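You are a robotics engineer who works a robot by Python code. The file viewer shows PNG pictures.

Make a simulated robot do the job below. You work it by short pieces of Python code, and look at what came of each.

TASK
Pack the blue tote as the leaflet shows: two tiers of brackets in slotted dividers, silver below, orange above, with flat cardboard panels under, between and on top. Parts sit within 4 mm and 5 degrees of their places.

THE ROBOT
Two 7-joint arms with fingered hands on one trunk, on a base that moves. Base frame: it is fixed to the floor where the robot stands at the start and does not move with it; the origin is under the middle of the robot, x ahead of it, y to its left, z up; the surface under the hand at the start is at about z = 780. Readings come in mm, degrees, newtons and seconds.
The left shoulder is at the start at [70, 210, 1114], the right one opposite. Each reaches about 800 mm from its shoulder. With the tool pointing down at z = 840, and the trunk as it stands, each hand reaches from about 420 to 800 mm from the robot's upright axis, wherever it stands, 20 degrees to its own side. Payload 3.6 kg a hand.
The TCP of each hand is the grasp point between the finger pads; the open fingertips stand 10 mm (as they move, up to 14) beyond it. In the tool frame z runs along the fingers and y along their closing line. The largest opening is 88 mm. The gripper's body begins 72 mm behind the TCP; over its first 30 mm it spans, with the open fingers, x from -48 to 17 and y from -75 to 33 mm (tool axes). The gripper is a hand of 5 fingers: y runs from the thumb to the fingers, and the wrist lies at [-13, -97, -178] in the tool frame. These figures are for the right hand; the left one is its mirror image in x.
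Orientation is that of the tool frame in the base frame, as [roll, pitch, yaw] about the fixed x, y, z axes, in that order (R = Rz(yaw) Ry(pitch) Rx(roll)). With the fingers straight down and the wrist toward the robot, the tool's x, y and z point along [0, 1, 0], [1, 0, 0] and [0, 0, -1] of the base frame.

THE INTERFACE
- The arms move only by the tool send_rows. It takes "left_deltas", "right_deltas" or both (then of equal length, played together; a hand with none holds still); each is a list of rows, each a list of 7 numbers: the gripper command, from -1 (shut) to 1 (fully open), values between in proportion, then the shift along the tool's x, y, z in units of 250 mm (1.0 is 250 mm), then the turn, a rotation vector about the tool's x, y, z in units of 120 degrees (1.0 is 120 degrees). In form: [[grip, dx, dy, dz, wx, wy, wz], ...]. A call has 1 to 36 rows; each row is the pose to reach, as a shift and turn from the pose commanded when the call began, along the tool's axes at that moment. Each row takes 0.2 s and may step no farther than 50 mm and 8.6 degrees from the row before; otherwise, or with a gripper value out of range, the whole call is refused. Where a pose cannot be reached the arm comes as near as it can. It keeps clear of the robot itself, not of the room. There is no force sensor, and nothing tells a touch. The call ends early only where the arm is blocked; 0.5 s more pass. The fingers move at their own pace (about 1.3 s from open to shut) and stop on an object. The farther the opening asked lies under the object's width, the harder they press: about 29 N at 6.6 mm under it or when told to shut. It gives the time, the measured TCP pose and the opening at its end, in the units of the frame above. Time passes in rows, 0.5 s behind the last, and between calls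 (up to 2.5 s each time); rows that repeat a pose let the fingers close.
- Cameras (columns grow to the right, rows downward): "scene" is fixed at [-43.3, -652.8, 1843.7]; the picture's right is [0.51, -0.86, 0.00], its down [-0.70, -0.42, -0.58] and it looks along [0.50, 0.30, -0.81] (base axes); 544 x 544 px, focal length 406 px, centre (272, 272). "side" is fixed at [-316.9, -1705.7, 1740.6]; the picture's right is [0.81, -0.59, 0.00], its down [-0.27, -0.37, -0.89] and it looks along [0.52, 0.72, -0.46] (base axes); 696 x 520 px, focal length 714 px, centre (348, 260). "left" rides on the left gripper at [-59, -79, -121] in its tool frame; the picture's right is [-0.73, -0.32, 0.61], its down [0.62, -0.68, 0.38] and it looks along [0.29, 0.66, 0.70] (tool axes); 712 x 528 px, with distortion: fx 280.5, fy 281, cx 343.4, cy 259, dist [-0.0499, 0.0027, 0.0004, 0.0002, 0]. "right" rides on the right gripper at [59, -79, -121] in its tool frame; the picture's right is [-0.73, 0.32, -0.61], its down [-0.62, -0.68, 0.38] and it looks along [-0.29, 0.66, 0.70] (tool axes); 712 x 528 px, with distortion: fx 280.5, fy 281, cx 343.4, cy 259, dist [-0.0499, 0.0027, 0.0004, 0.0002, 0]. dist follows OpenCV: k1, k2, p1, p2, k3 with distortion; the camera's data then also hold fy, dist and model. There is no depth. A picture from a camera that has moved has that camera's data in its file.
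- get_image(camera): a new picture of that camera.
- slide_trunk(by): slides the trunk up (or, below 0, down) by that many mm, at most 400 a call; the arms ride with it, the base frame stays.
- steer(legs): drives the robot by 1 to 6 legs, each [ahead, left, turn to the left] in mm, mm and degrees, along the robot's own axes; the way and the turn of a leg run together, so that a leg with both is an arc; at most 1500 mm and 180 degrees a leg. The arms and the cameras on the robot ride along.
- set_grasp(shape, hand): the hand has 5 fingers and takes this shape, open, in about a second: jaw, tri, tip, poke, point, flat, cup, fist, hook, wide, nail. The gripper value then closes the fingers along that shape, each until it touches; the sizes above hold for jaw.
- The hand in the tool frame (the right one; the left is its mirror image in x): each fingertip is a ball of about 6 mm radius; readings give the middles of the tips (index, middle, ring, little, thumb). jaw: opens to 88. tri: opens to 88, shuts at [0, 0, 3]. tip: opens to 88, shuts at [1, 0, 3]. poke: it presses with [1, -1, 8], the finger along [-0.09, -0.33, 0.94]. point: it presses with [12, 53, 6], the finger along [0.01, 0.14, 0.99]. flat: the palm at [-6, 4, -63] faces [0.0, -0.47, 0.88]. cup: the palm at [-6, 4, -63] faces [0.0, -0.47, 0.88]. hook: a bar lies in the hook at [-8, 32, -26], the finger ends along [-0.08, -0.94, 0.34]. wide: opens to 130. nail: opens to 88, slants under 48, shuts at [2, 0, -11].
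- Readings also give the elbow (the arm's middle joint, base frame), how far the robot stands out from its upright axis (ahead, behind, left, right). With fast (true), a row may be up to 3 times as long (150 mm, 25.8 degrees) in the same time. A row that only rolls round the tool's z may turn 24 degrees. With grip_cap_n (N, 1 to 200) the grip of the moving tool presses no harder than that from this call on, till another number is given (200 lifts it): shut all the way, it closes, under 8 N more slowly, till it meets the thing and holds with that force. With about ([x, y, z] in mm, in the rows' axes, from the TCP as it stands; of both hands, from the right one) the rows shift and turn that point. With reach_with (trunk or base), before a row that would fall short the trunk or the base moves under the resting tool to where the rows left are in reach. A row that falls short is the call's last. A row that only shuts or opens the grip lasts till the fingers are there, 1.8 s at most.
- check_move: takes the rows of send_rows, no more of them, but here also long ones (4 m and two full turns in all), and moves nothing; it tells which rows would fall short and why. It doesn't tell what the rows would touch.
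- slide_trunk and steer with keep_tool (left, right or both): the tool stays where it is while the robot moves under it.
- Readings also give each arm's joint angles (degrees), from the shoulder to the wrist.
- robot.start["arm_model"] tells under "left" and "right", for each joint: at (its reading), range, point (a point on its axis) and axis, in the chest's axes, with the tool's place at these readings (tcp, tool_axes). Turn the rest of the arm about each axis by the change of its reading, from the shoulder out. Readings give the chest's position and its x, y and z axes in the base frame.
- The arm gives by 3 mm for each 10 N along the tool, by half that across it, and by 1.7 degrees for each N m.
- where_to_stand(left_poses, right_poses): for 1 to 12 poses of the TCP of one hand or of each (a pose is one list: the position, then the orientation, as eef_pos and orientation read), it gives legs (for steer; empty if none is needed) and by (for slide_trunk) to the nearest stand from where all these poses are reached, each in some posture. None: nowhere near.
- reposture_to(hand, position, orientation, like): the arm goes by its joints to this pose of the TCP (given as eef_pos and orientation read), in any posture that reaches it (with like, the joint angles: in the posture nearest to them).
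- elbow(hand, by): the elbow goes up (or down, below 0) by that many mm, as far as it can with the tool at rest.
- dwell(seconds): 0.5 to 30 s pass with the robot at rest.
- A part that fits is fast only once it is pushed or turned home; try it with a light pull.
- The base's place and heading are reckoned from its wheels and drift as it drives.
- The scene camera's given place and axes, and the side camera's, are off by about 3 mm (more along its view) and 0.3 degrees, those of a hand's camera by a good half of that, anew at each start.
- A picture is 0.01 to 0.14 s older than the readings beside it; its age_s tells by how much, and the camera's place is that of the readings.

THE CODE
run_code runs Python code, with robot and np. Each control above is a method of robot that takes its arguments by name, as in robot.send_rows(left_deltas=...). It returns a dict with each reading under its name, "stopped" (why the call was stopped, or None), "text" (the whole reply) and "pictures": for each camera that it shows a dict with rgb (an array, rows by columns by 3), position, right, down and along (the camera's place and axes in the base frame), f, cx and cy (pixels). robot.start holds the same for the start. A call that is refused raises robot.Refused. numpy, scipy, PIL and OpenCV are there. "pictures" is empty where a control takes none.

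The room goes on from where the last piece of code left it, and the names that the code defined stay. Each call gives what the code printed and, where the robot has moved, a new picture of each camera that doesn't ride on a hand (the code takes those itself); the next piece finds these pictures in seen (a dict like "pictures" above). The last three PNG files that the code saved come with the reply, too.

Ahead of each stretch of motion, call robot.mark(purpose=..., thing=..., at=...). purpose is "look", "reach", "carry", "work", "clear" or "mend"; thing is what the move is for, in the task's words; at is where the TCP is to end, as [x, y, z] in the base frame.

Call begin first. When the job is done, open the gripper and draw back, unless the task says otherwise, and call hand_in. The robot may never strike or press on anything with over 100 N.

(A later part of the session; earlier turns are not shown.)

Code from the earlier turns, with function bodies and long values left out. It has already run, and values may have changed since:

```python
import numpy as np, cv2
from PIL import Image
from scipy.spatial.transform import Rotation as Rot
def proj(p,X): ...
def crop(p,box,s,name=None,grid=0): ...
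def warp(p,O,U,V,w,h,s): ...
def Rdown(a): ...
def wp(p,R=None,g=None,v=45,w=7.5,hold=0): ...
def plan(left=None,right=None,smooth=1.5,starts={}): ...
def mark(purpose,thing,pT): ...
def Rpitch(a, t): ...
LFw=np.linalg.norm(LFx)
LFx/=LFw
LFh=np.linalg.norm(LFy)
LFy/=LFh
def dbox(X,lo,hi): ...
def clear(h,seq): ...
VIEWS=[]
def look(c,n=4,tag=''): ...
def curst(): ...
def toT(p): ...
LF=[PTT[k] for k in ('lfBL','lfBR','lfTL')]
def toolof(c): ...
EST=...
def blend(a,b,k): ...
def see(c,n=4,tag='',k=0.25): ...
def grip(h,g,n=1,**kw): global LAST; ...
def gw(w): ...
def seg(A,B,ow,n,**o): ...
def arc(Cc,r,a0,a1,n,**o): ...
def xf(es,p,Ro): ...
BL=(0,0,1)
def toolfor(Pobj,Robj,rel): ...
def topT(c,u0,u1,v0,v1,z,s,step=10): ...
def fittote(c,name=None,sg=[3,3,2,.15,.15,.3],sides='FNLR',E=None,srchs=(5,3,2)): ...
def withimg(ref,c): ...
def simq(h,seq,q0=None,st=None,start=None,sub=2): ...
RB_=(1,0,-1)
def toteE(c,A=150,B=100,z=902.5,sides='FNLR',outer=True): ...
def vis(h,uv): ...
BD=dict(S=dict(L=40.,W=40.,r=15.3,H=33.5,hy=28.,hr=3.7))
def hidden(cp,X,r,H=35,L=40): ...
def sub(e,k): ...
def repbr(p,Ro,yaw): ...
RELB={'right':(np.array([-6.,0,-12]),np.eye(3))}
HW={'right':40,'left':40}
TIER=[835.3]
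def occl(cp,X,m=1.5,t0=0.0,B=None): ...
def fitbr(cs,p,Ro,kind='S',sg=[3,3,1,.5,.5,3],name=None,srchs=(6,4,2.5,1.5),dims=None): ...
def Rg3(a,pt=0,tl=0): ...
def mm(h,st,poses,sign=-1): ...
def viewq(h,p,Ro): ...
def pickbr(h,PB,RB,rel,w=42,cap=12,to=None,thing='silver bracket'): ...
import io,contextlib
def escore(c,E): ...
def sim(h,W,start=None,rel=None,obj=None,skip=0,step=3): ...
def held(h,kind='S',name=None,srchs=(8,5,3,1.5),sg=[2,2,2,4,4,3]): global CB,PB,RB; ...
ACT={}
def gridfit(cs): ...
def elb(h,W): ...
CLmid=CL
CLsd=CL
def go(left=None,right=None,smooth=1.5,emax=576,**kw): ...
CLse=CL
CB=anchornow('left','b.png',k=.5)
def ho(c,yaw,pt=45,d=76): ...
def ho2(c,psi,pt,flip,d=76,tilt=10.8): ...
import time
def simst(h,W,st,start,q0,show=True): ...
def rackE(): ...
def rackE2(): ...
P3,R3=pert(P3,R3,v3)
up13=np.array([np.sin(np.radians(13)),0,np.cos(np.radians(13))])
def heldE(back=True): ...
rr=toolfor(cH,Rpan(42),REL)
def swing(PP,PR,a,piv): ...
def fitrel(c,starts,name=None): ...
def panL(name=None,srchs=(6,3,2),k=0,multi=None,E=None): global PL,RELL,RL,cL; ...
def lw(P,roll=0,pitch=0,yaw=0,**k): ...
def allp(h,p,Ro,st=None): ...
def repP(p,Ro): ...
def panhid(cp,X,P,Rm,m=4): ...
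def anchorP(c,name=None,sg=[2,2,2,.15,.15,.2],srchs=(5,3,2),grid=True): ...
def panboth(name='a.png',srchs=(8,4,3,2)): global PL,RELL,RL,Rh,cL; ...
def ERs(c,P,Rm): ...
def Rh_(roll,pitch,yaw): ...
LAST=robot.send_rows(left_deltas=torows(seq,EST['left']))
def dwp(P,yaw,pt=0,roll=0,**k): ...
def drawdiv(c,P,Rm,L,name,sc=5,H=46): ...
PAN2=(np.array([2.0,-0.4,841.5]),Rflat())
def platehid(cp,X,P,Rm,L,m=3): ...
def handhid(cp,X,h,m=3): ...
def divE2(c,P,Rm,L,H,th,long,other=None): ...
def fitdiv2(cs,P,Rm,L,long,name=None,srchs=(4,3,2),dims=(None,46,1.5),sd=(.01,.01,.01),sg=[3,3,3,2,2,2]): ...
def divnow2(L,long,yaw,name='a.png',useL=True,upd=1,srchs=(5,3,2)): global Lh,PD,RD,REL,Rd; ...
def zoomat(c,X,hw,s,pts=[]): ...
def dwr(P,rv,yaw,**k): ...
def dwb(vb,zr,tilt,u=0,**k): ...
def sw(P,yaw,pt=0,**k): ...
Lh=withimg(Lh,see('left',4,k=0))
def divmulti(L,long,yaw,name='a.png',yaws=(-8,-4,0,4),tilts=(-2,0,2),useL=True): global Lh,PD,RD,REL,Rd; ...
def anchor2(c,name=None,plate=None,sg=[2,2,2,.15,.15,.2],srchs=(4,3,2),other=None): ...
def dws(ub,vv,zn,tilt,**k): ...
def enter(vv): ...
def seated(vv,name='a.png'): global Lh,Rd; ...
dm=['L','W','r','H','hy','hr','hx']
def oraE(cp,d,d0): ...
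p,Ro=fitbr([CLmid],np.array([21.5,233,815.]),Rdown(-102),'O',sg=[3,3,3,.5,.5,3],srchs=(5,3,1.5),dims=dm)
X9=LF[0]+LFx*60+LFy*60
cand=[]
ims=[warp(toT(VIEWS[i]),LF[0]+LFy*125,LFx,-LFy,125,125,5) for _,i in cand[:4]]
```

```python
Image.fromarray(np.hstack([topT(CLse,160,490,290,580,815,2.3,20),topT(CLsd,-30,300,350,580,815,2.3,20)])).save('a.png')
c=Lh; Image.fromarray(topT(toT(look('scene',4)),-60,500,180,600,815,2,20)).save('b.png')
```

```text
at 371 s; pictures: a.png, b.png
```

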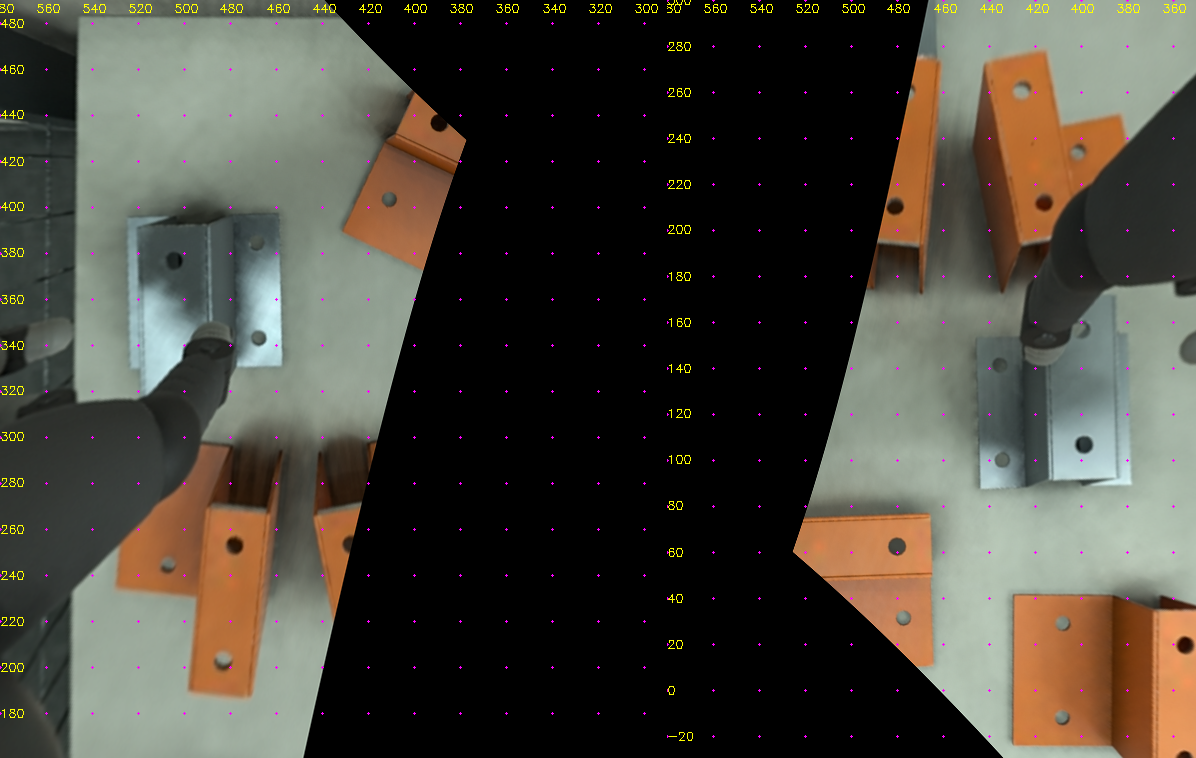

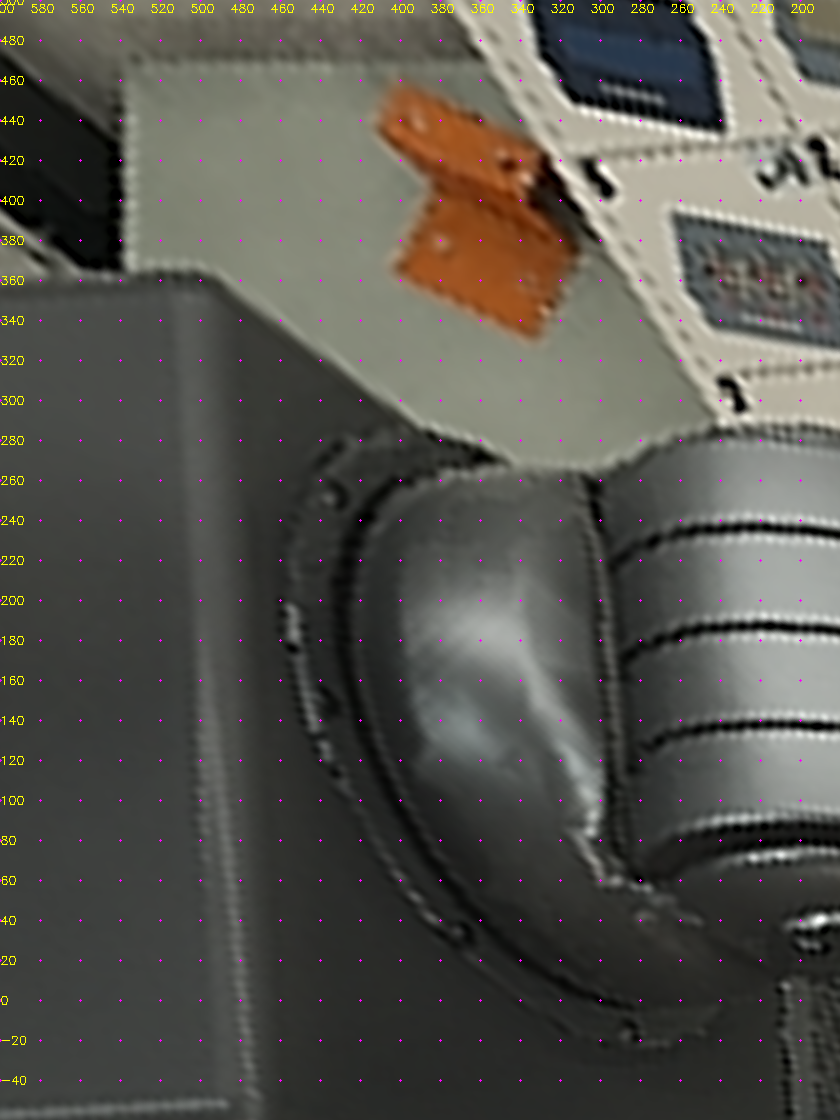

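```python
OB={'O1':(np.array([20.8,234,815.3]),-102.2),'O2':(np.array([-5.5,355,815.3]),-90.3),'O3':(np.array([233,422,815.3]),101.5),'O4':(np.array([229,480.5,815.3]),-95.7),'O5':(np.array([62,505,815.3]),-1),'O6':(np.array([427,368,815.3]),-27)}
cells=[(u,v) for v in(-100,0,100) for u in(50,-50)]
def plc(cell,z=886): return (np.array([cell[0],cell[1]-16,z]),Rpitch(-90,13))
def evalst(st):
    o={}
    for k,(p,a) in OB.items(): o[k]=max(mm('left',st,[(p-[0,0,4],Rdown(a)),(p+[0,0,70],Rdown(a))],sg) for sg in(-1,1))
    for c in cells: o[c]=mm('left',st,[plc(c),plc(c,965)],-1)
    return o
t0=time.time(); res=[]
for u in (-240,-215):
  for v in (80,120,160,200):
    for hd in (-40,-30,-20,-10):
      for z in (1290,1335,1380):
        st=(u,v,hd,z); o=evalst(st); res.append((sorted(o.values()),st,o))
print(time.time()-t0)
res.sort(key=lambda a:-(a[0][0]+.5*a[0][1]+.25*a[0][2]))
for r_ in res[:14]: print(r_[1],[int(x) for x in r_[2].values()])
print([int(x) for x in evalst((-242,143,-25.6,1379)).values()],[int(x) for x in evalst(curst()).values()])
```

```text
8.387686729431152
(-240, 120, -30, 1380) [23, 29, 14, 16, 22, 25, 33, 27, 20, 14, 13, 6]
(-240, 160, -30, 1380) [22, 8, 10, 27, 12, 35, 40, 30, 24, 18, 15, 8]
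(-215, 160, -30, 1380) [20, 12, 9, 32, 11, 47, 38, 27, 22, 18, 12, 8]
(-240, 200, -40, 1380) [20, 23, 12, 33, 7, 47, 40, 27, 24, 19, 13, 8]
(-215, 120, -20, 1380) [22, 9, 9, 23, 18, 30, 38, 30, 23, 17, 14, 7]
(-240, 160, -40, 1380) [21, 27, 15, 25, 10, 42, 33, 27, 19, 14, 11, 6]
(-215, 120, -30, 1380) [21, 28, 13, 23, 16, 41, 31, 27, 18, 13, 10, 5]
(-215, 160, -40, 1380) [19, 27, 13, 29, 11, 52, 31, 26, 17, 14, 9, 6]
(-240, 120, -40, 1380) [22, 30, 19, 11, 13, 33, 26, 22, 15, 10, 9, 5]
(-240, 200, -20, 1380) [25, 17, 8, 3, 18, 21, 24, 22, 37, 29, 23, 15]
(-215, 120, -40, 1380) [21, 30, 18, 19, 13, 45, 25, 22, 13, 10, 8, 4]
(-215, 200, -20, 1380) [23, 13, 7, 3, 14, 40, 24, 21, 34, 29, 21, 14]
(-215, 160, -20, 1380) [22, 11, 9, 2, 15, 36, 32, 28, 28, 22, 17, 10]
(-240, 160, -10, 1335) [20, 13, 6, 3, 19, 22, 25, 23, 31, 21, 18, 7]
[23, 9, 11, 23, 17, 23, 40, 32, 25, 18, 16, 8] [39, 44, 14, -1, 56, -1, 36, 24, 27, 14, 25, 12]
at 371 s; pictures: none, as the robot has not moved
```

```python
t,Rt=EST['right']
WR=[wp(t+[0,0,28],Rt,v=15),wp(t+[5,-15,62],Rt,g=gw(30)),wp([165,-263,1008],Rpitch(75,15))]
sim('right',WR)
s0,q,_,pl=simst('right',WR,curst(),EST['right'],LAST['right_joint angles'])
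pg3=P3+R3@[0,-76,2]
for via in (None,([250,-330,1020],(45,5)),([200,-380,1010],(50,20)),([260,-300,1030],(60,-10)),([150,-380,1000],(40,15))):
    W=([wp(via[0],Rpitch(*via[1]))] if via else [])+[wp(pg3+[12,0,48],Rpitch(0,-9.5)),wp(pg3),wp(pg3+122*up13),wp([255,-270,1085],Rpitch(0,-20)),wp(*rr)]
    simst('right',W,curst(),s0,q)
HB=34.8; HW['left']=36
def relO(depth=7,dx=0): return (np.array([dx,0,-(depth-3.2)]),np.eye(3))
PB,RB=OB['O1'][0],Rdown(OB['O1'][1]); pg,Rg=toolfor(PB,RB,relO())
W=[wp(pg+[0,0,50],Rg,g=gw(40)),wp(pg),wp(pg+[0,5,100]),wp([-20,190,965],Rpitch(-95,6)),wp(*plc((-50,100),965)),wp(*plc((-50,100)))]
sim('left',W)
```

```text
10 rows; min margin 23 j 4 err 0.2 elbow v -403 -500 end q [5, 70, -32, 103, -61, 45, 100]
  hand {'tote': (28, 0, 8)}
   every row is in reach
right 10 rows; margin 23 j 4 row 3 err 0.2 dq 11 elb v -403 -500 end [5, 70, -32, 103, -61, 45, 100]
right 27 rows; margin 0 j 5 row 9 err 164.7 dq 17 elb v -141 -499 end [-7, -14, -3, 120, -164, 81, 172]
right 28 rows; margin 0 j 5 row 9 err 164.7 dq 20 elb v -141 -502 end [-7, -14, -3, 120, -164, 81, 172]
right 28 rows; margin 0 j 5 row 9 err 164.7 dq 19 elb v -141 -512 end [-7, -14, -3, 120, -164, 81, 172]
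right 29 rows; margin 0 j 5 row 11 err 164.7 dq 18 elb v -141 -499 end [-7, -14, -3, 120, -164, 81, 172]
right 28 rows; margin 0 j 1 row 6 err 140.2 dq 49 elb v -361 -524 end [-66, 147, 28, 114, 164, -6, 3]
15 rows; min margin 13 j 4 err 0.1 elbow v 502 444 end q [15, 57, -81, 115, 74, -21, -60]
  hand {'table': (39, 5, 4), 'tote': (22, 14, 1)}
   every row is in reach
at 371 s; pictures: scene, side
```

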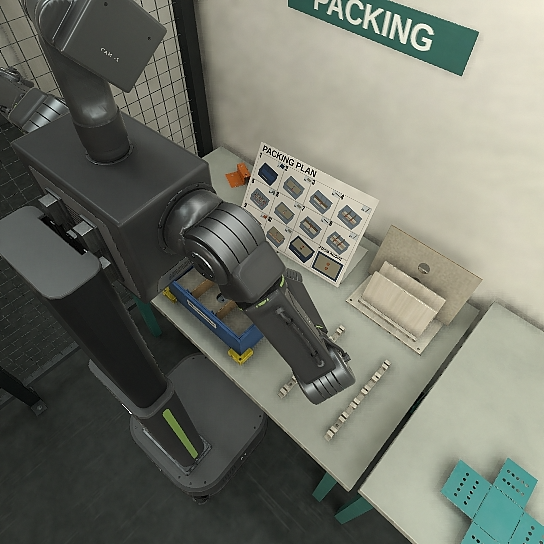

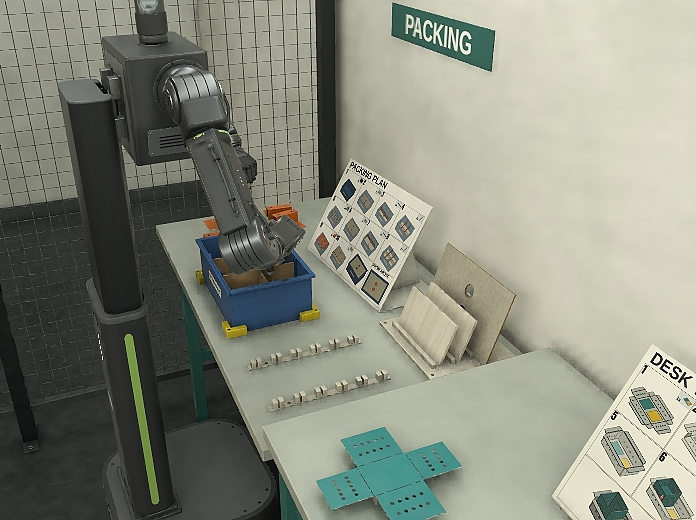

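```python
res=[]
Wp3=[wp(pg3+[12,0,48],Rpitch(0,-9.5)),wp(pg3),wp(pg3+122*up13),wp([255,-270,1085],Rpitch(0,-20)),wp(*rr)]
for via in (([35,-335,965],(76,20)),([60,-330,985],(80,15)),([50,-300,985],(80,20))):
  for park in (([70,-300,1000],(52,12)),([60,-310,1000],(50,15)),([50,-330,1000],(48,15)),([80,-320,1010],(50,10)),([90,-310,1020],(55,8))):
    WR=[wp(t+[0,0,28],Rt,v=15),wp(t+[2,-15,62],Rt,g=gw(30)),wp(via[0],Rpitch(*via[1])),wp(park[0],Rpitch(*park[1]))]
    s0,q,m1,pl=simst('right',WR,curst(),EST['right'],LAST['right_joint angles'],False); Q=np.array([a[0] for a in simq('right',pl)]); d1=np.abs(np.diff(Q,axis=0)).max()
    for v2 in (None,([200,-300,1060],(25,-8))):
        s2,q2,m2,pl2=simst('right',([wp(v2[0],Rpitch(*v2[1]))] if v2 else [])+Wp3,curst(),s0,q,False); S2=simq('right',pl2,q0=q); d2=np.abs(np.diff(np.array([q]+[a[0] for a in S2]),axis=0)).max()
        res.append((int(m1),int(d1),int(m2),int(d2),round(max(a[2] for a in S2)),via,park,v2 is not None,np.round(q).astype(int).tolist(),np.round(q2).astype(int).tolist(),viewq('right',*s0)))
for r_ in sorted(res,key=lambda a:(a[4]>1,-min(a[0],a[2]+5)+.2*max(a[1],a[3])))[:10]: print(r_)
```

```text
(21, 18, 0, 20, 0, ([60, -330, 985], (80, 15)), ([70, -300, 1000], (52, 12)), True, [1, 96, -60, 123, 43, 10, 10], [81, 24, -97, 103, 75, -81, 84], '.#.############')
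(21, 21, 0, 20, 0, ([50, -300, 985], (80, 20)), ([70, -300, 1000], (52, 12)), True, [-8, 97, -52, 123, 47, 11, 5], [81, 24, -97, 103, 75, -81, 84], '.#.############')
(21, 23, 0, 20, 0, ([35, -335, 965], (76, 20)), ([70, -300, 1000], (52, 12)), True, [-17, 98, -44, 123, 54, 13, 0], [81, 24, -97, 103, 75, -81, 84], '.#.############')
(21, 24, 0, 20, 0, ([35, -335, 965], (76, 20)), ([80, -320, 1010], (50, 10)), True, [-16, 102, -44, 122, 52, 13, 6], [81, 24, -97, 103, 75, -81, 84], '...##.#########')
(21, 22, 0, 25, 0, ([50, -300, 985], (80, 20)), ([80, -320, 1010], (50, 10)), True, [-6, 100, -52, 122, 42, 11, 15], [81, 24, -97, 103, 75, -81, 84], '...##.#########')
(22, 18, 0, 35, 0, ([60, -330, 985], (80, 15)), ([60, -310, 1000], (50, 15)), True, [-2, 98, -62, 122, 54, 18, -2], [81, 24, -97, 103, 75, -81, 84], '.#.############')
(22, 18, 0, 36, 0, ([60, -330, 985], (80, 15)), ([50, -330, 1000], (48, 15)), True, [-3, 101, -65, 121, 56, 23, -3], [81, 24, -97, 103, 75, -81, 84], '.#.############')
(22, 22, 0, 45, 0, ([50, -300, 985], (80, 20)), ([60, -310, 1000], (50, 15)), False, [-12, 99, -54, 122, 57, 20, -5], [81, 24, -97, 103, 75, -81, 84], '.#.############')
(22, 22, 0, 45, 0, ([50, -300, 985], (80, 20)), ([50, -330, 1000], (48, 15)), True, [-13, 102, -57, 121, 60, 25, -6], [81, 24, -97, 103, 75, -81, 84], '.#.############')
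(22, 18, 0, 52, 0, ([60, -330, 985], (80, 15)), ([60, -310, 1000], (50, 15)), False, [-2, 98, -62, 122, 54, 18, -2], [81, 24, -97, 103, 75, -81, 84], '.#.############')
at 371 s; pictures: none, as the robot has not moved
```

```python
mark('clear','short divider',[70,-300,1000])
grip('right',gw(24))
t,Rt=EST['right']
WR=[wp(t+[0,0,28],Rt,v=15),wp(t+[2,-15,62],Rt,g=gw(30)),wp([60,-330,985],Rpitch(80,15)),wp([70,-300,1000],Rpitch(52,12))]
EST['left']=toolof(Lh)
mark('reach','orange bracket',pg)
go(left=[wp(pg+[0,0,50],Rg,g=gw(40))],right=WR)
TIER[0]=889.1; GOFF=[0,0,.5]
def gridE(c,w=.5,off=None):
    z=TIER[0]; E=[]; cp=c['position']; o=dict(pol=-1,ch=RB_,thr=2.5,w=w); Z0=np.array([0,0,902.5]); off=GOFF if off is None else off
    if not z: return E
    s=-np.sign(cp[0])
    for a,b in((-138,-60),(-40,40),(60,138)): E.append(dict(seg((1.5*s,a,z),(1.5*s,b,z),(s,0,0),8,**o),d=np.array([1,0,0]),i=0))
    for i,t in((1,-50),(2,50)):
        s=-np.sign(cp[1]-t)
        for a,b in((-88,-8),(8,88)): E.append(dict(seg((a,t+1.5*s,z),(b,t+1.5*s,z),(0,s,0),8,**o),d=np.array([0,1,0]),i=i))
    E=[dict(sub(e,~occl(cp,e['X'],m=-.5,t0=.02)),d=e['d'],i=e['i']) for e in E]
    return [dict(e,X=e['X']-Z0+e['d']*off[e['i']]) for e in E if len(e['X'])]
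Rh=anchor2(see('right',5,k=.5),'b.png',srchs=(6,3,2)); EST['right']=toolof(Rh)
gridfit([Rh])
c=see('left',4,k=.5); PB,RB=fitbr([c],PB,RB,'O',sg=[3,3,2,.4,.4,2],name='a.png'); repbr(PB,RB,-90)
```

```text
right est [ 27.9 -48.2 876.6] read-est [-1.1 -2.   0.5] [0.14, -0.16, 0.09] w 23.5 q [3, 42, -56, 108, -119, 37, 131] elb [-120. -404. 1139.]
t 372.6 chest [-236.  -13. 1380.] stopped None
[[7.4, 18.1, 3.4], [-6.7, 17.8, 3.0], [-21.3, -6.0, -46.4], [-30.0, -6.8, -52.2], [0.0, -17.8, 2.9]]
left est [ 20.8 234.  861.5] read-est [ 2.3 -2.   1.4] [0.03, -0.31, 0.09] w 38.5 q [21, 63, -72, 100, 96, -43, -92] elb [-126.  461. 1227.]
right est [  70. -300. 1000.] read-est [-0.1 -5.6  1. ] [0.2, 0.1, -0.01] w 28.2 q [2, 98, -61, 123, 42, 11, 10] elb [-130. -527. 1395.]
t 376.6 chest [-237.  -14. 1379.] stopped None
fit [-0.34, -0.7, -0.74, -0.1, 0.03, -0.12] sd [0.07, 0.22, 0.12, 0.04, 0.06, 0.05] n 137 med 0.16
cam shift [1.  0.3 0.1]
grid offsets u0,v-,v+,z [ 0.5 -0.3  0.6  0.8] [-0.2 -0.8 -0.1 -0.  -0.2 -0.1]
fit [0.93, -1.71, 0.09, -0.16, 0.27, 0.04] sd [0.07, 0.13, 0.23, 0.21, 0.15, 0.08] n 85 med 0.07
bracket [ 21.7 232.3 815.4] rot [-0.19, 0.25, -12.16]
at 377 s; pictures: scene, side, b.png, a.png
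```

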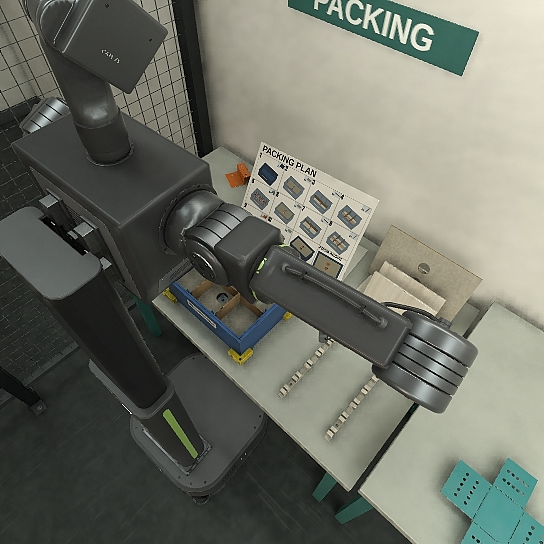

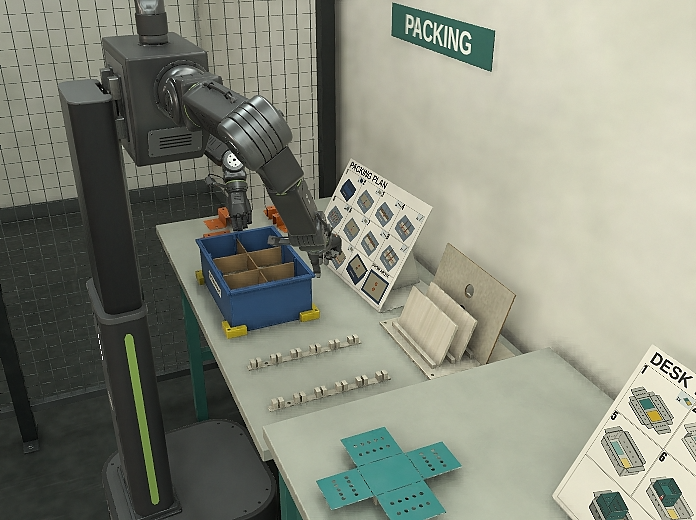

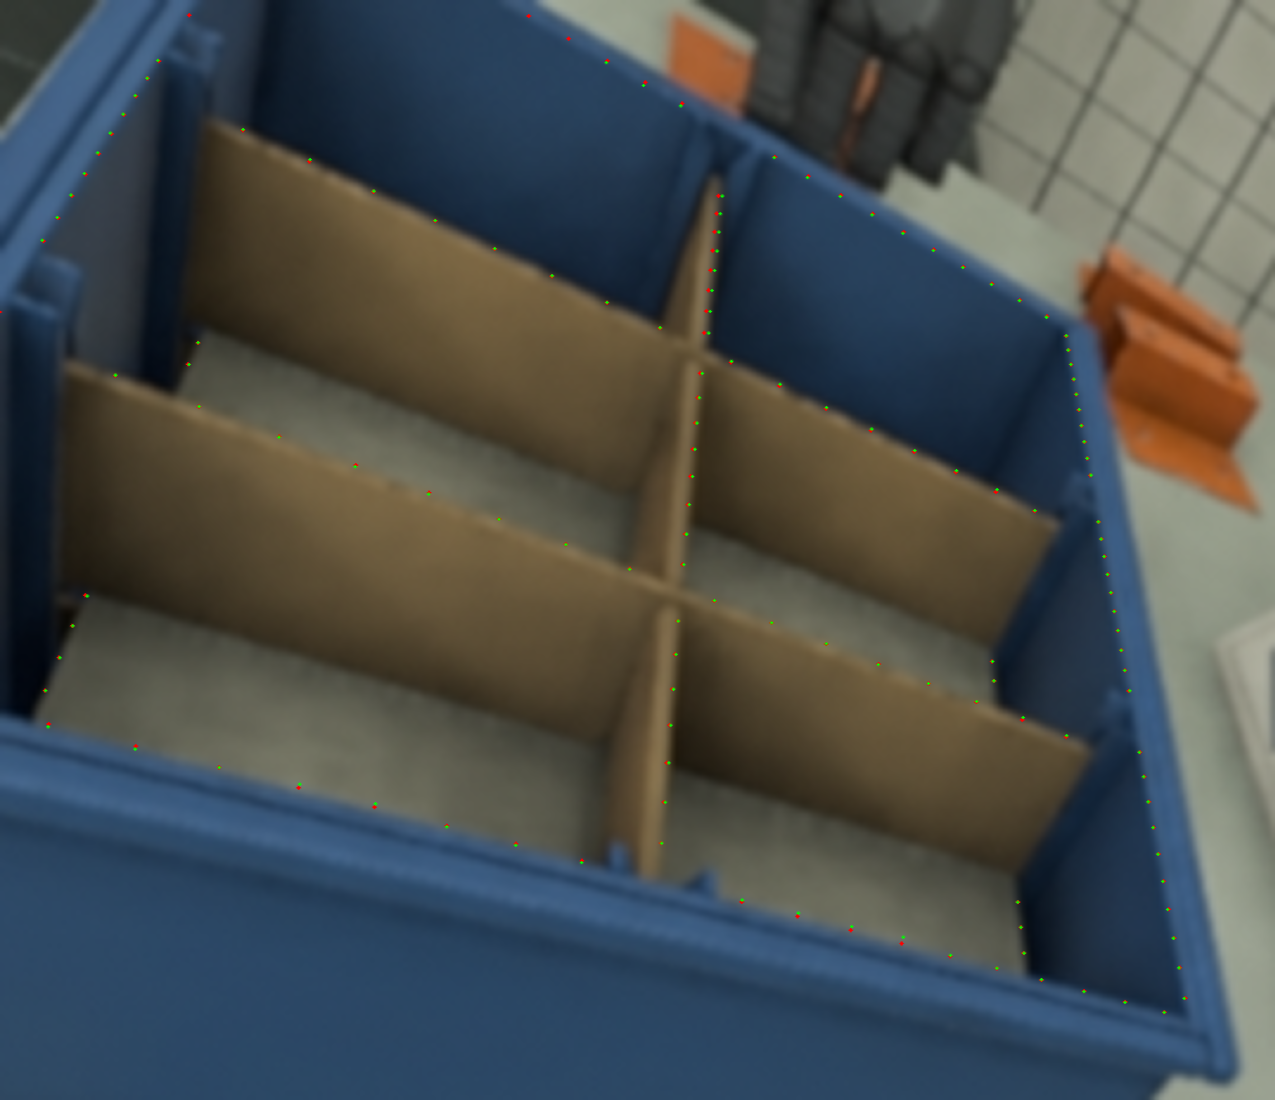

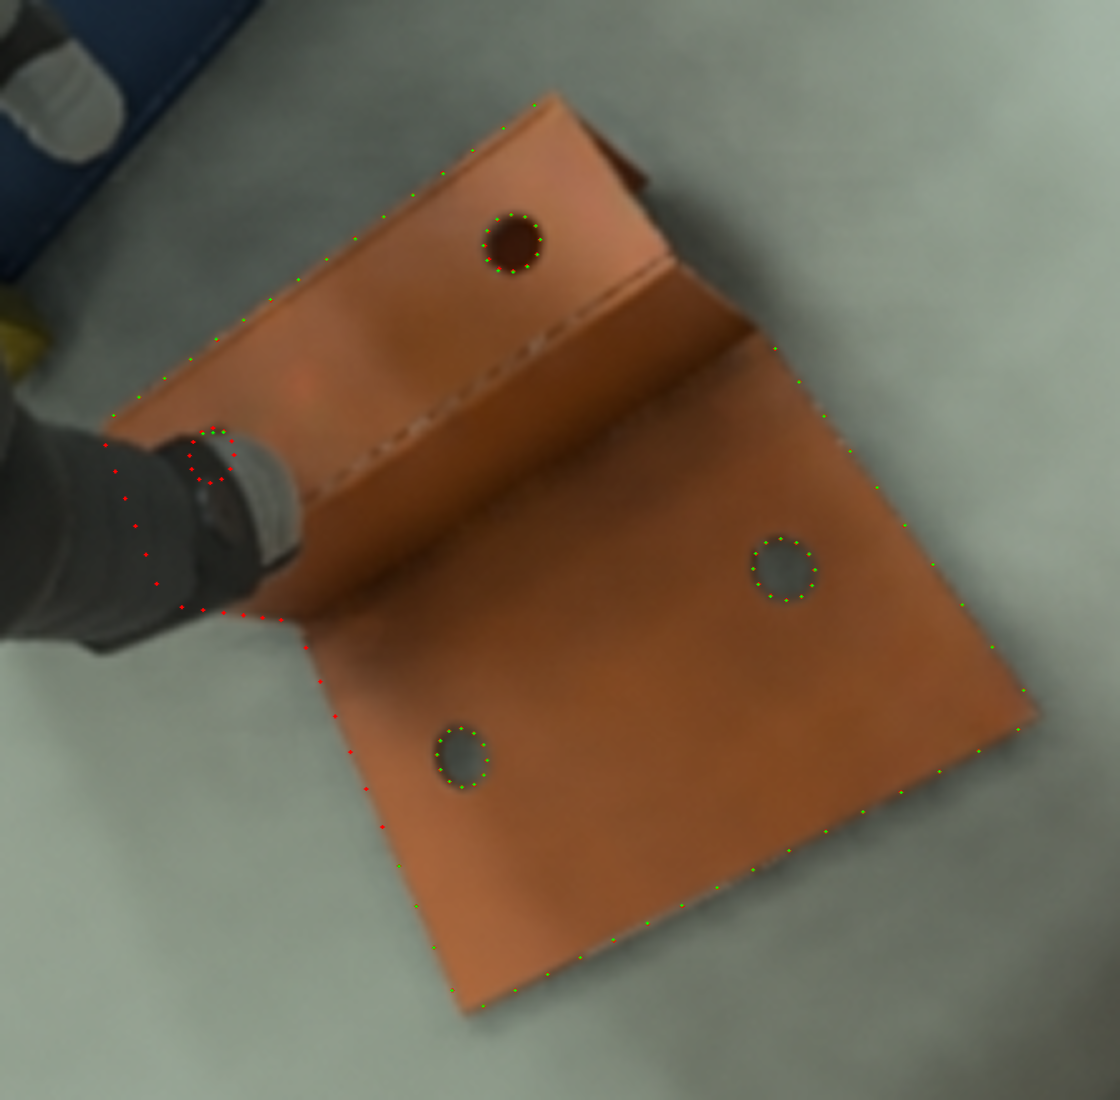

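```python
FLOOR=841.3; GOFF=[.3,-.2,.6]; TIER[0]=889.3
def relO(depth=8,pt=4,dx=0):
    Rr=Rg3(0,pt,0).T@Rdown(0); return (Rr@np.array([dx,0,-(depth-3.1)]),Rr)
def obpose(cell,th,dz=0,dv=0):
    "bracket pose with its flange edge on the floor at its place, ridge side raised by th"
    Rm=Rpitch(-90,th); E=np.array([cell[0],cell[1]+40+dv,FLOOR+dz]); return E-Rm@[0,-66.4,HB],Rm
def ow(cell,th,dz=0,dv=0,**k): return wp(*toolfor(*obpose(cell,th,dz,dv),RELB['left']),**k)
def idxclear(p,Ro,w=27):
    k=(w-27)/2; C=np.array([[0,20+k,3.5],[0,26+k*.95,-6],[0,31.3+k*.7,-24],[0,26,-62]]); X=np.concatenate([a+np.linspace(0,1,8)[:,None]*(b-a) for a,b in zip(C[:-1],C[1:])]); X=p+X@Ro.T
    B=[([-100,49,840],[100,52.1,889.3]),([-100,-51.7,840],[100,-48.6,889.3]),([-111,-161,780],[111,-150,902.5])]
    return round(float(min(dbox(X,a,b).min() for a,b in B)-6.5),1)
RELB['left']=relO()
for cell in((-50.4,100.4),(-50.4,0),(50.4,-99.7)):
    print(cell,[(th,idxclear(*toolfor(*obpose(cell,th),RELB['left']))) for th in(6,8,10,11,12,13,14,16)])
pg,Rg=pickbr('left',PB,RB,relO(),w=38,cap=13,to=plc((-50,100))[0],thing='orange bracket')
held('left','O','a.png')
```

```text
(-50.4, 100.4) [(6, -5.7), (8, -3.4), (10, -0.8), (11, 0.5), (12, 1.7), (13, 3.0), (14, 4.2), (16, 6.5)]
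(-50.4, 0) [(6, -5.4), (8, -3.1), (10, -0.5), (11, 0.8), (12, 2.0), (13, 3.3), (14, 4.4), (16, 6.8)]
(50.4, -99.7) [(6, -5.2), (8, -2.8), (10, -0.5), (11, 0.6), (12, 1.7), (13, 2.7), (14, 3.7), (16, 5.8)]
left est [ 21.7 232.3 810.5] read-est [2.3 0.1 3.4] [0.3, -0.1, 0.05] w 23.1 q [18, 55, -70, 85, 106, -45, -107] elb [-120.  437. 1193.]
t 379.4 chest [-237.  -14. 1378.] stopped None
[[-1.1, 15.9, 2.8], [7.2, -3.1, -42.0], [21.2, -6.3, -49.1], [30.0, -6.3, -54.0], [0.1, -19.3, 1.6]]
fit [-1.72, 1.32, -1.06, -0.63, -0.17, -0.89] sd [0.07, 0.18, 0.21, 0.32, 0.11, 0.07] n 80 med 0.11
in tool [-2.  -0.7 -3.9] [3.4 0.3 0.9] was [ 0.   0.3 -4.9] [4. 0. 0.]
at 379 s; pictures: scene, side, a.png
```

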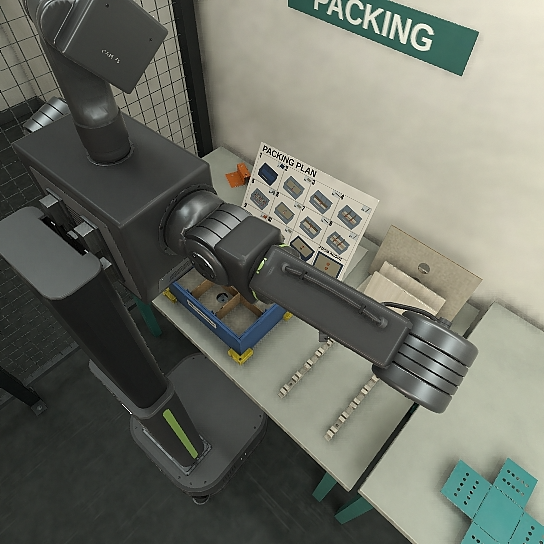

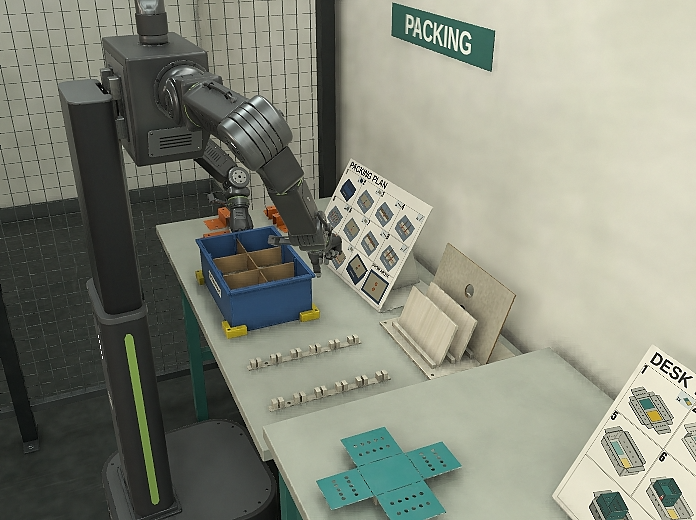

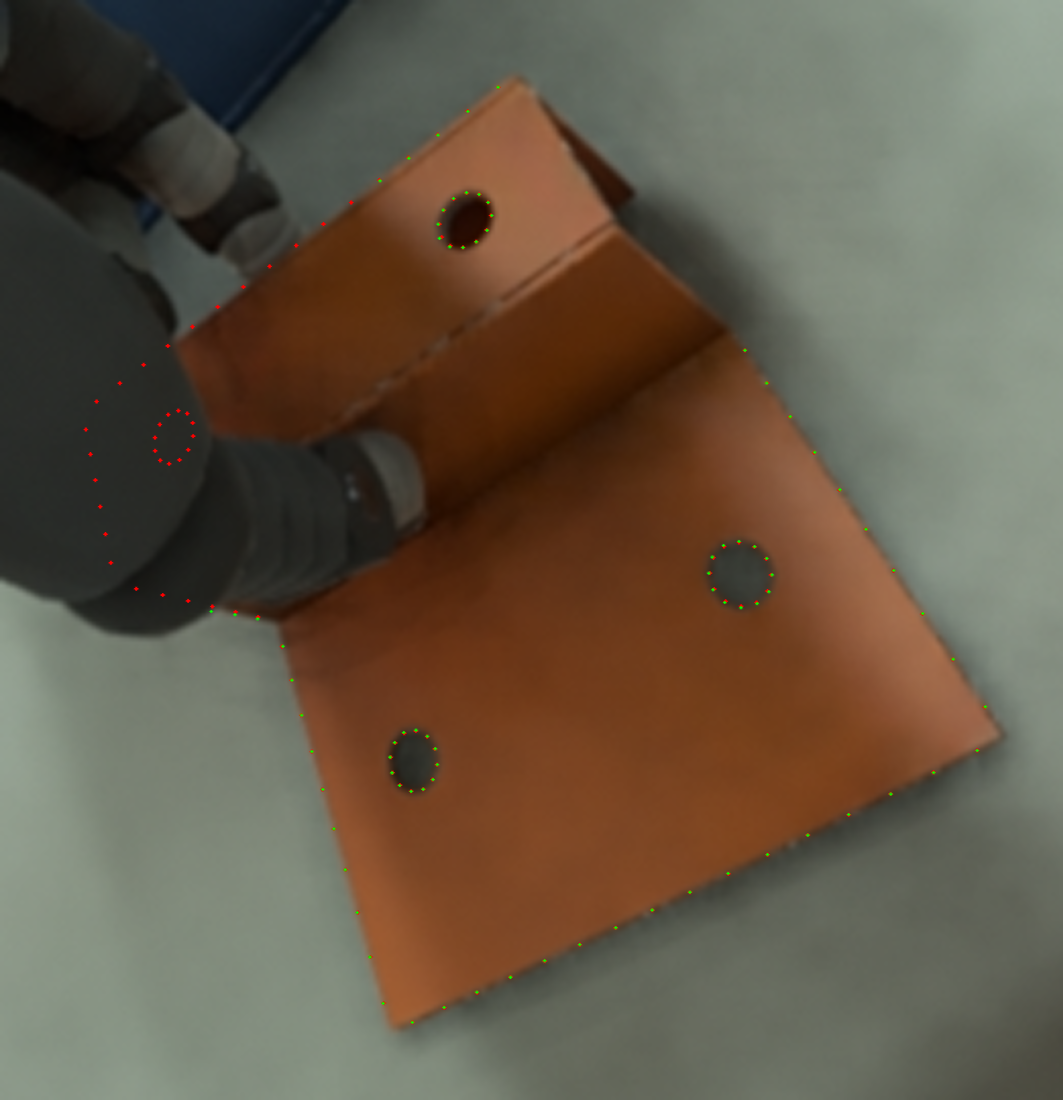

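```python
BRO=np.array([[x,y,z] for x in(-40,0,40) for y,z in((-66.4,HB),(-13.5,HB),(13.5,HB),(13.5,0),(-13.5,0))])
cell=(-50.3,100.2)
W=[wp(pg+[0,0,18],Rg,v=10),wp(pg+[-3,0,105],v=30),ow((cell[0]+15,cell[1]+45),9,85,v=35),ow(cell,12,68,v=20)]
sim('left',W,rel=RELB['left'],obj=BRO,skip=3)
go(left=W,k=0)
def bohid(cp,X,P,Rm,m=3):
    a=Rm.T@(cp-P); Y=(X-P)@Rm; return occl(a,Y,m=m,t0=.001,B=[([-40,-13.5,0],[40,13.5,35]),([-40,-66.4,33],[40,0,35])])
DONE=[]
def anchor3(c,name=None,heldb=None,sg=[3,3,3,.2,.2,.3],srchs=(6,3,2),other=None,multi=True):
    E=toteE(c,150,100,0)+gridE(c,.7); Z=np.array([0,0,902.5]); E2=[]
    for e in E:
        if 'pol' not in e['o']: e['o']=dict(pol=-1,ch=BL,thr=3,w=.7)
    for e in xf(ERs(c,*PAN2),PAN2[0]-Z,PAN2[1]):
        k=~occl(c['position'],e['X']+Z,m=2.5,t0=.01)
        for b in DONE: k&=~bohid(c['position'],e['X']+Z,*b,m=5)
        if k.sum(): E.append(sub(e,k))
    for e in E:
        k=np.ones(len(e['X']),bool)
        if heldb is not None: k&=~bohid(c['position'],e['X']+Z,*heldb,m=5)
        if other: k&=~handhid(c['position'],e['X']+Z,other)
        if k.sum(): E2.append(sub(e,k))
    o=[]
    for i,d in enumerate([(0,0,0)]+([(a,b,0) for a in(-3,0,3) for b in(-3,0,3) if a or b] if multi else [])):
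        with contextlib.redirect_stdout(io.StringIO()): q=fittote(dict(c,position=c['position']+d),None,sg=sg,E=E2,srchs=srchs if i else (4,3,2))
        o.append((escore(q,E2)-(np.linalg.norm(q['position']-c['position'])/1.5)**2,q))
    s,q=max(o,key=lambda a:a[0]); print('anchor',[int(a[0]) for a in o],'shift',np.round(q['position']-c['position'],1))
    if name:
        with contextlib.redirect_stdout(io.StringIO()): fittote(q,name,sg=[.01]*3+[.001]*3,E=E2,srchs=(2,))
    return q
def obnow(name='a.png',tname='b.png',k=.7,srchs=(8,5,3,1.5),sg=[2,2,2,4,4,3]):
    global CB,PB,RB
    e=EST['left']; c0=see('left',4,k=.3); t,Rt=toolof(c0); rel=RELB['left']
    P_,R_=fitbr([c0],t+Rt@rel[0],Rt@rel[1],'O',sg=sg,name=name,srchs=srchs); rel2=(Rt.T@(P_-t),Rt.T@R_); RELB['left']=rel2
    CB=anchor3(c0,tname,(P_,R_)); t,Rt=toolof(CB); ACT['left']=(t,Rt); EST['left']=blend(e,(t,Rt),k); PB,RB=t+Rt@rel2[0],Rt@rel2[1]
    print('tool',np.round(t,1),'minus expected',np.round(t-e[0],1)); print('in tool',np.round(rel2[0],1),np.round(np.degrees(Rot.from_matrix(rel2[1]).as_rotvec()),1),'was',np.round(rel[0],1),np.round(np.degrees(Rot.from_matrix(rel[1]).as_rotvec()),1))
    repbr(PB,RB,-90); print('flange edge',[np.round(PB+RB@[x,-66.4,HB],1).tolist() for x in(-40,40)],'index clearance',idxclear(t,Rt),'tips',LAST['left_fingertips'][0],LAST['left_fingertips'][4])
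obnow()
```

```text
13 rows; min margin 14 j 4 err 0.2 elbow v 484 439 end q [13, 63, -74, 128, 70, -25, -51]
  hand {'table': (22, 0, 0), 'tote': (23, 6, 4)}
  load {'tote': (8, 8)}
   every row is in reach
left est [-48.3  80.8 953.6] read-est [ 0.3 -0.7  3.6] [0.21, 0.14, -0.12] w 20.9 q [15, 64, -76, 129, 70, -25, -50] elb [-144.  463. 1228.]
t 382.5 chest [-236.  -15. 1380.] stopped None
fit [0.57, 0.47, 0.02, -1.66, -1.68, 1.46] sd [0.09, 0.24, 0.19, 0.34, 0.11, 0.09] n 79 med 0.19
anchor [86, 67, 86, 86, 67, 86, 52, 86, 86] shift [-2.2  0.9  1.4]
tool [-50.3  82.  955.7] minus expected [-1.9  1.1  2.1]
in tool [-1.4 -1.1 -4. ] [ 1.7  2.2 -0.1] was [-2.  -0.7 -3.9] [3.4 0.3 0.9]
bracket [-51.6  84.1 959.3] rot [-13.48, -1.81, 1.25]
flange edge [[-91.6, 139.5, 908.8], [-11.7, 141.5, 911.1]] index clearance 62.4 tips [0.2, 16.1, 3.2] [0.1, -19.3, 1.6]
at 382 s; pictures: scene, side, a.png, b.png
```

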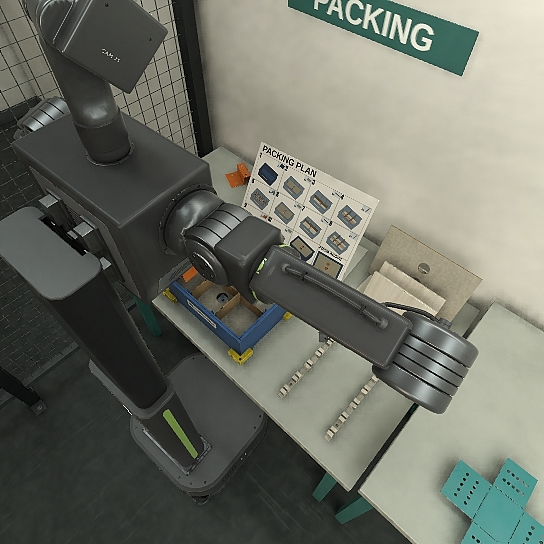

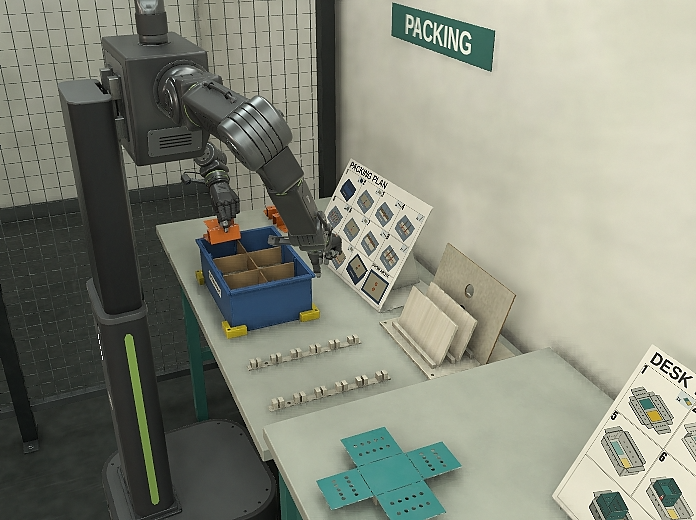

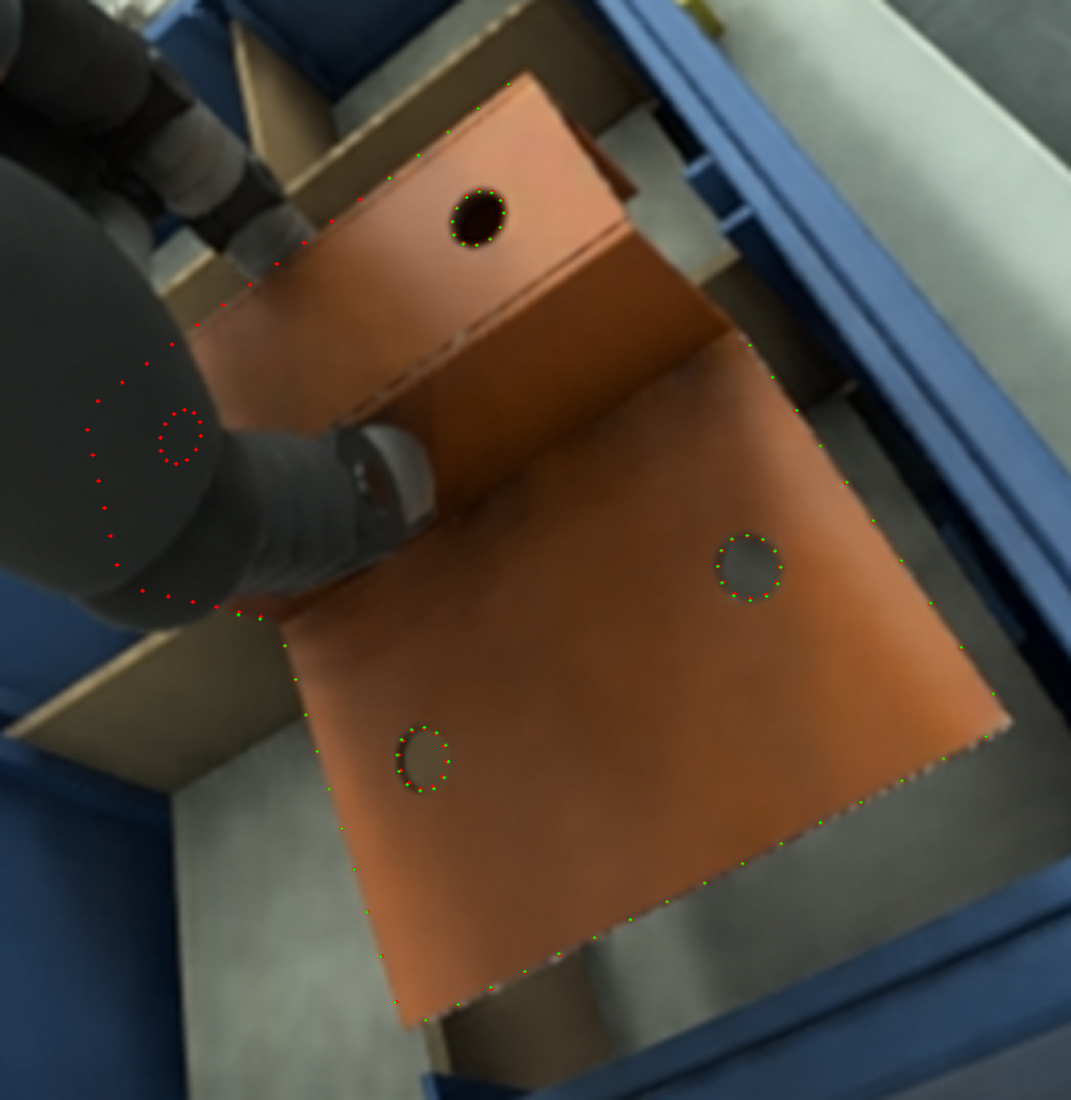

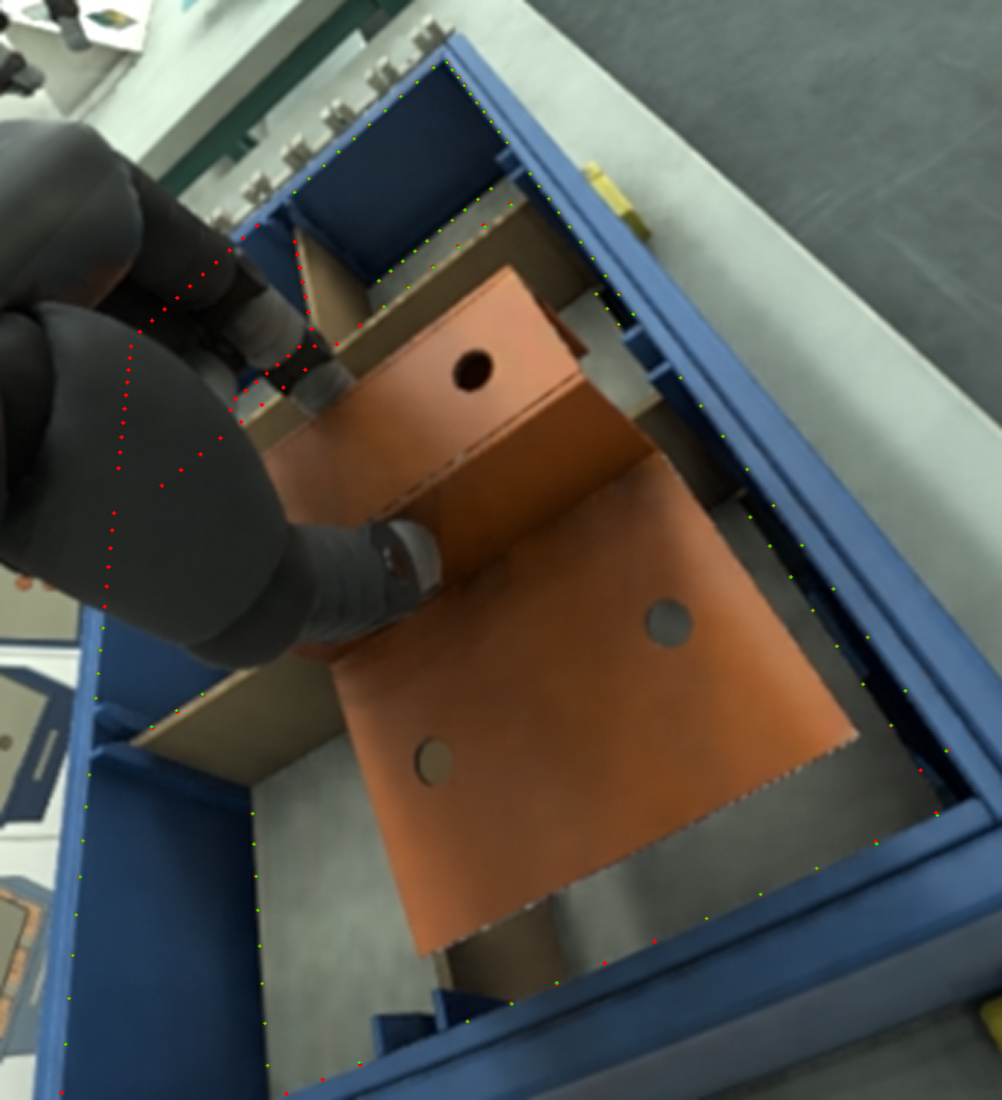

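```python
def oblower(cell,th=12.5,dv=-.7):
    W=[ow(cell,th,62,dv+1,v=6,w=1.5),ow(cell,th,18,dv+1,v=16),ow(cell,th,4,dv,v=7)]
    print('index clearance on the way',min(idxclear(p,Ro) for p,Ro,_ in plan(left=W)['left']),{k:v for k,v in clear('left',plan(left=W)['left']).items() if v[0]<15})
    go(left=W,k=0); obnow(srchs=(6,3,1.5))
oblower(cell)
Rh=withimg(Rh,see('right',4,k=0)); crop(Rh,(0,0,260,220),5,'c.png');
```

```text
index clearance on the way 1.6 {}
left est [-49.1  80.1 890. ] read-est [ 2.7 -2.4  1.5] [-0.04, -0.03, 0.03] w 20.9 q [15, 56, -79, 114, 81, -23, -65] elb [-136.  441. 1192.]
t 384.4 chest [-236.  -15. 1380.] stopped None
fit [0.03, 0.23, 0.15, -0.08, -0.29, -0.1] sd [0.11, 0.3, 0.26, 0.42, 0.16, 0.19] n 51 med 0.21
anchor [63, 45, 63, 63, 45, 48, 10, 15, 12] shift [-1.8  0.1  1.2]
tool [-49.8  80.2 891.1] minus expected [-0.7  0.   1.2]
in tool [-1.4 -1.3 -4.2] [1.7 2.5 0. ] was [-1.4 -1.1 -4. ] [ 1.7  2.2 -0.1]
bracket [-51.   82.4 895. ] rot [-12.5, -0.27, 0.17]
flange edge [[-91.0, 139.6, 846.5], [-11.0, 139.9, 846.8]] index clearance 2.0 tips [0.2, 16.1, 3.2] [0.1, -19.3, 1.6]
at 384 s; pictures: scene, side, a.png, b.png, c.png
```

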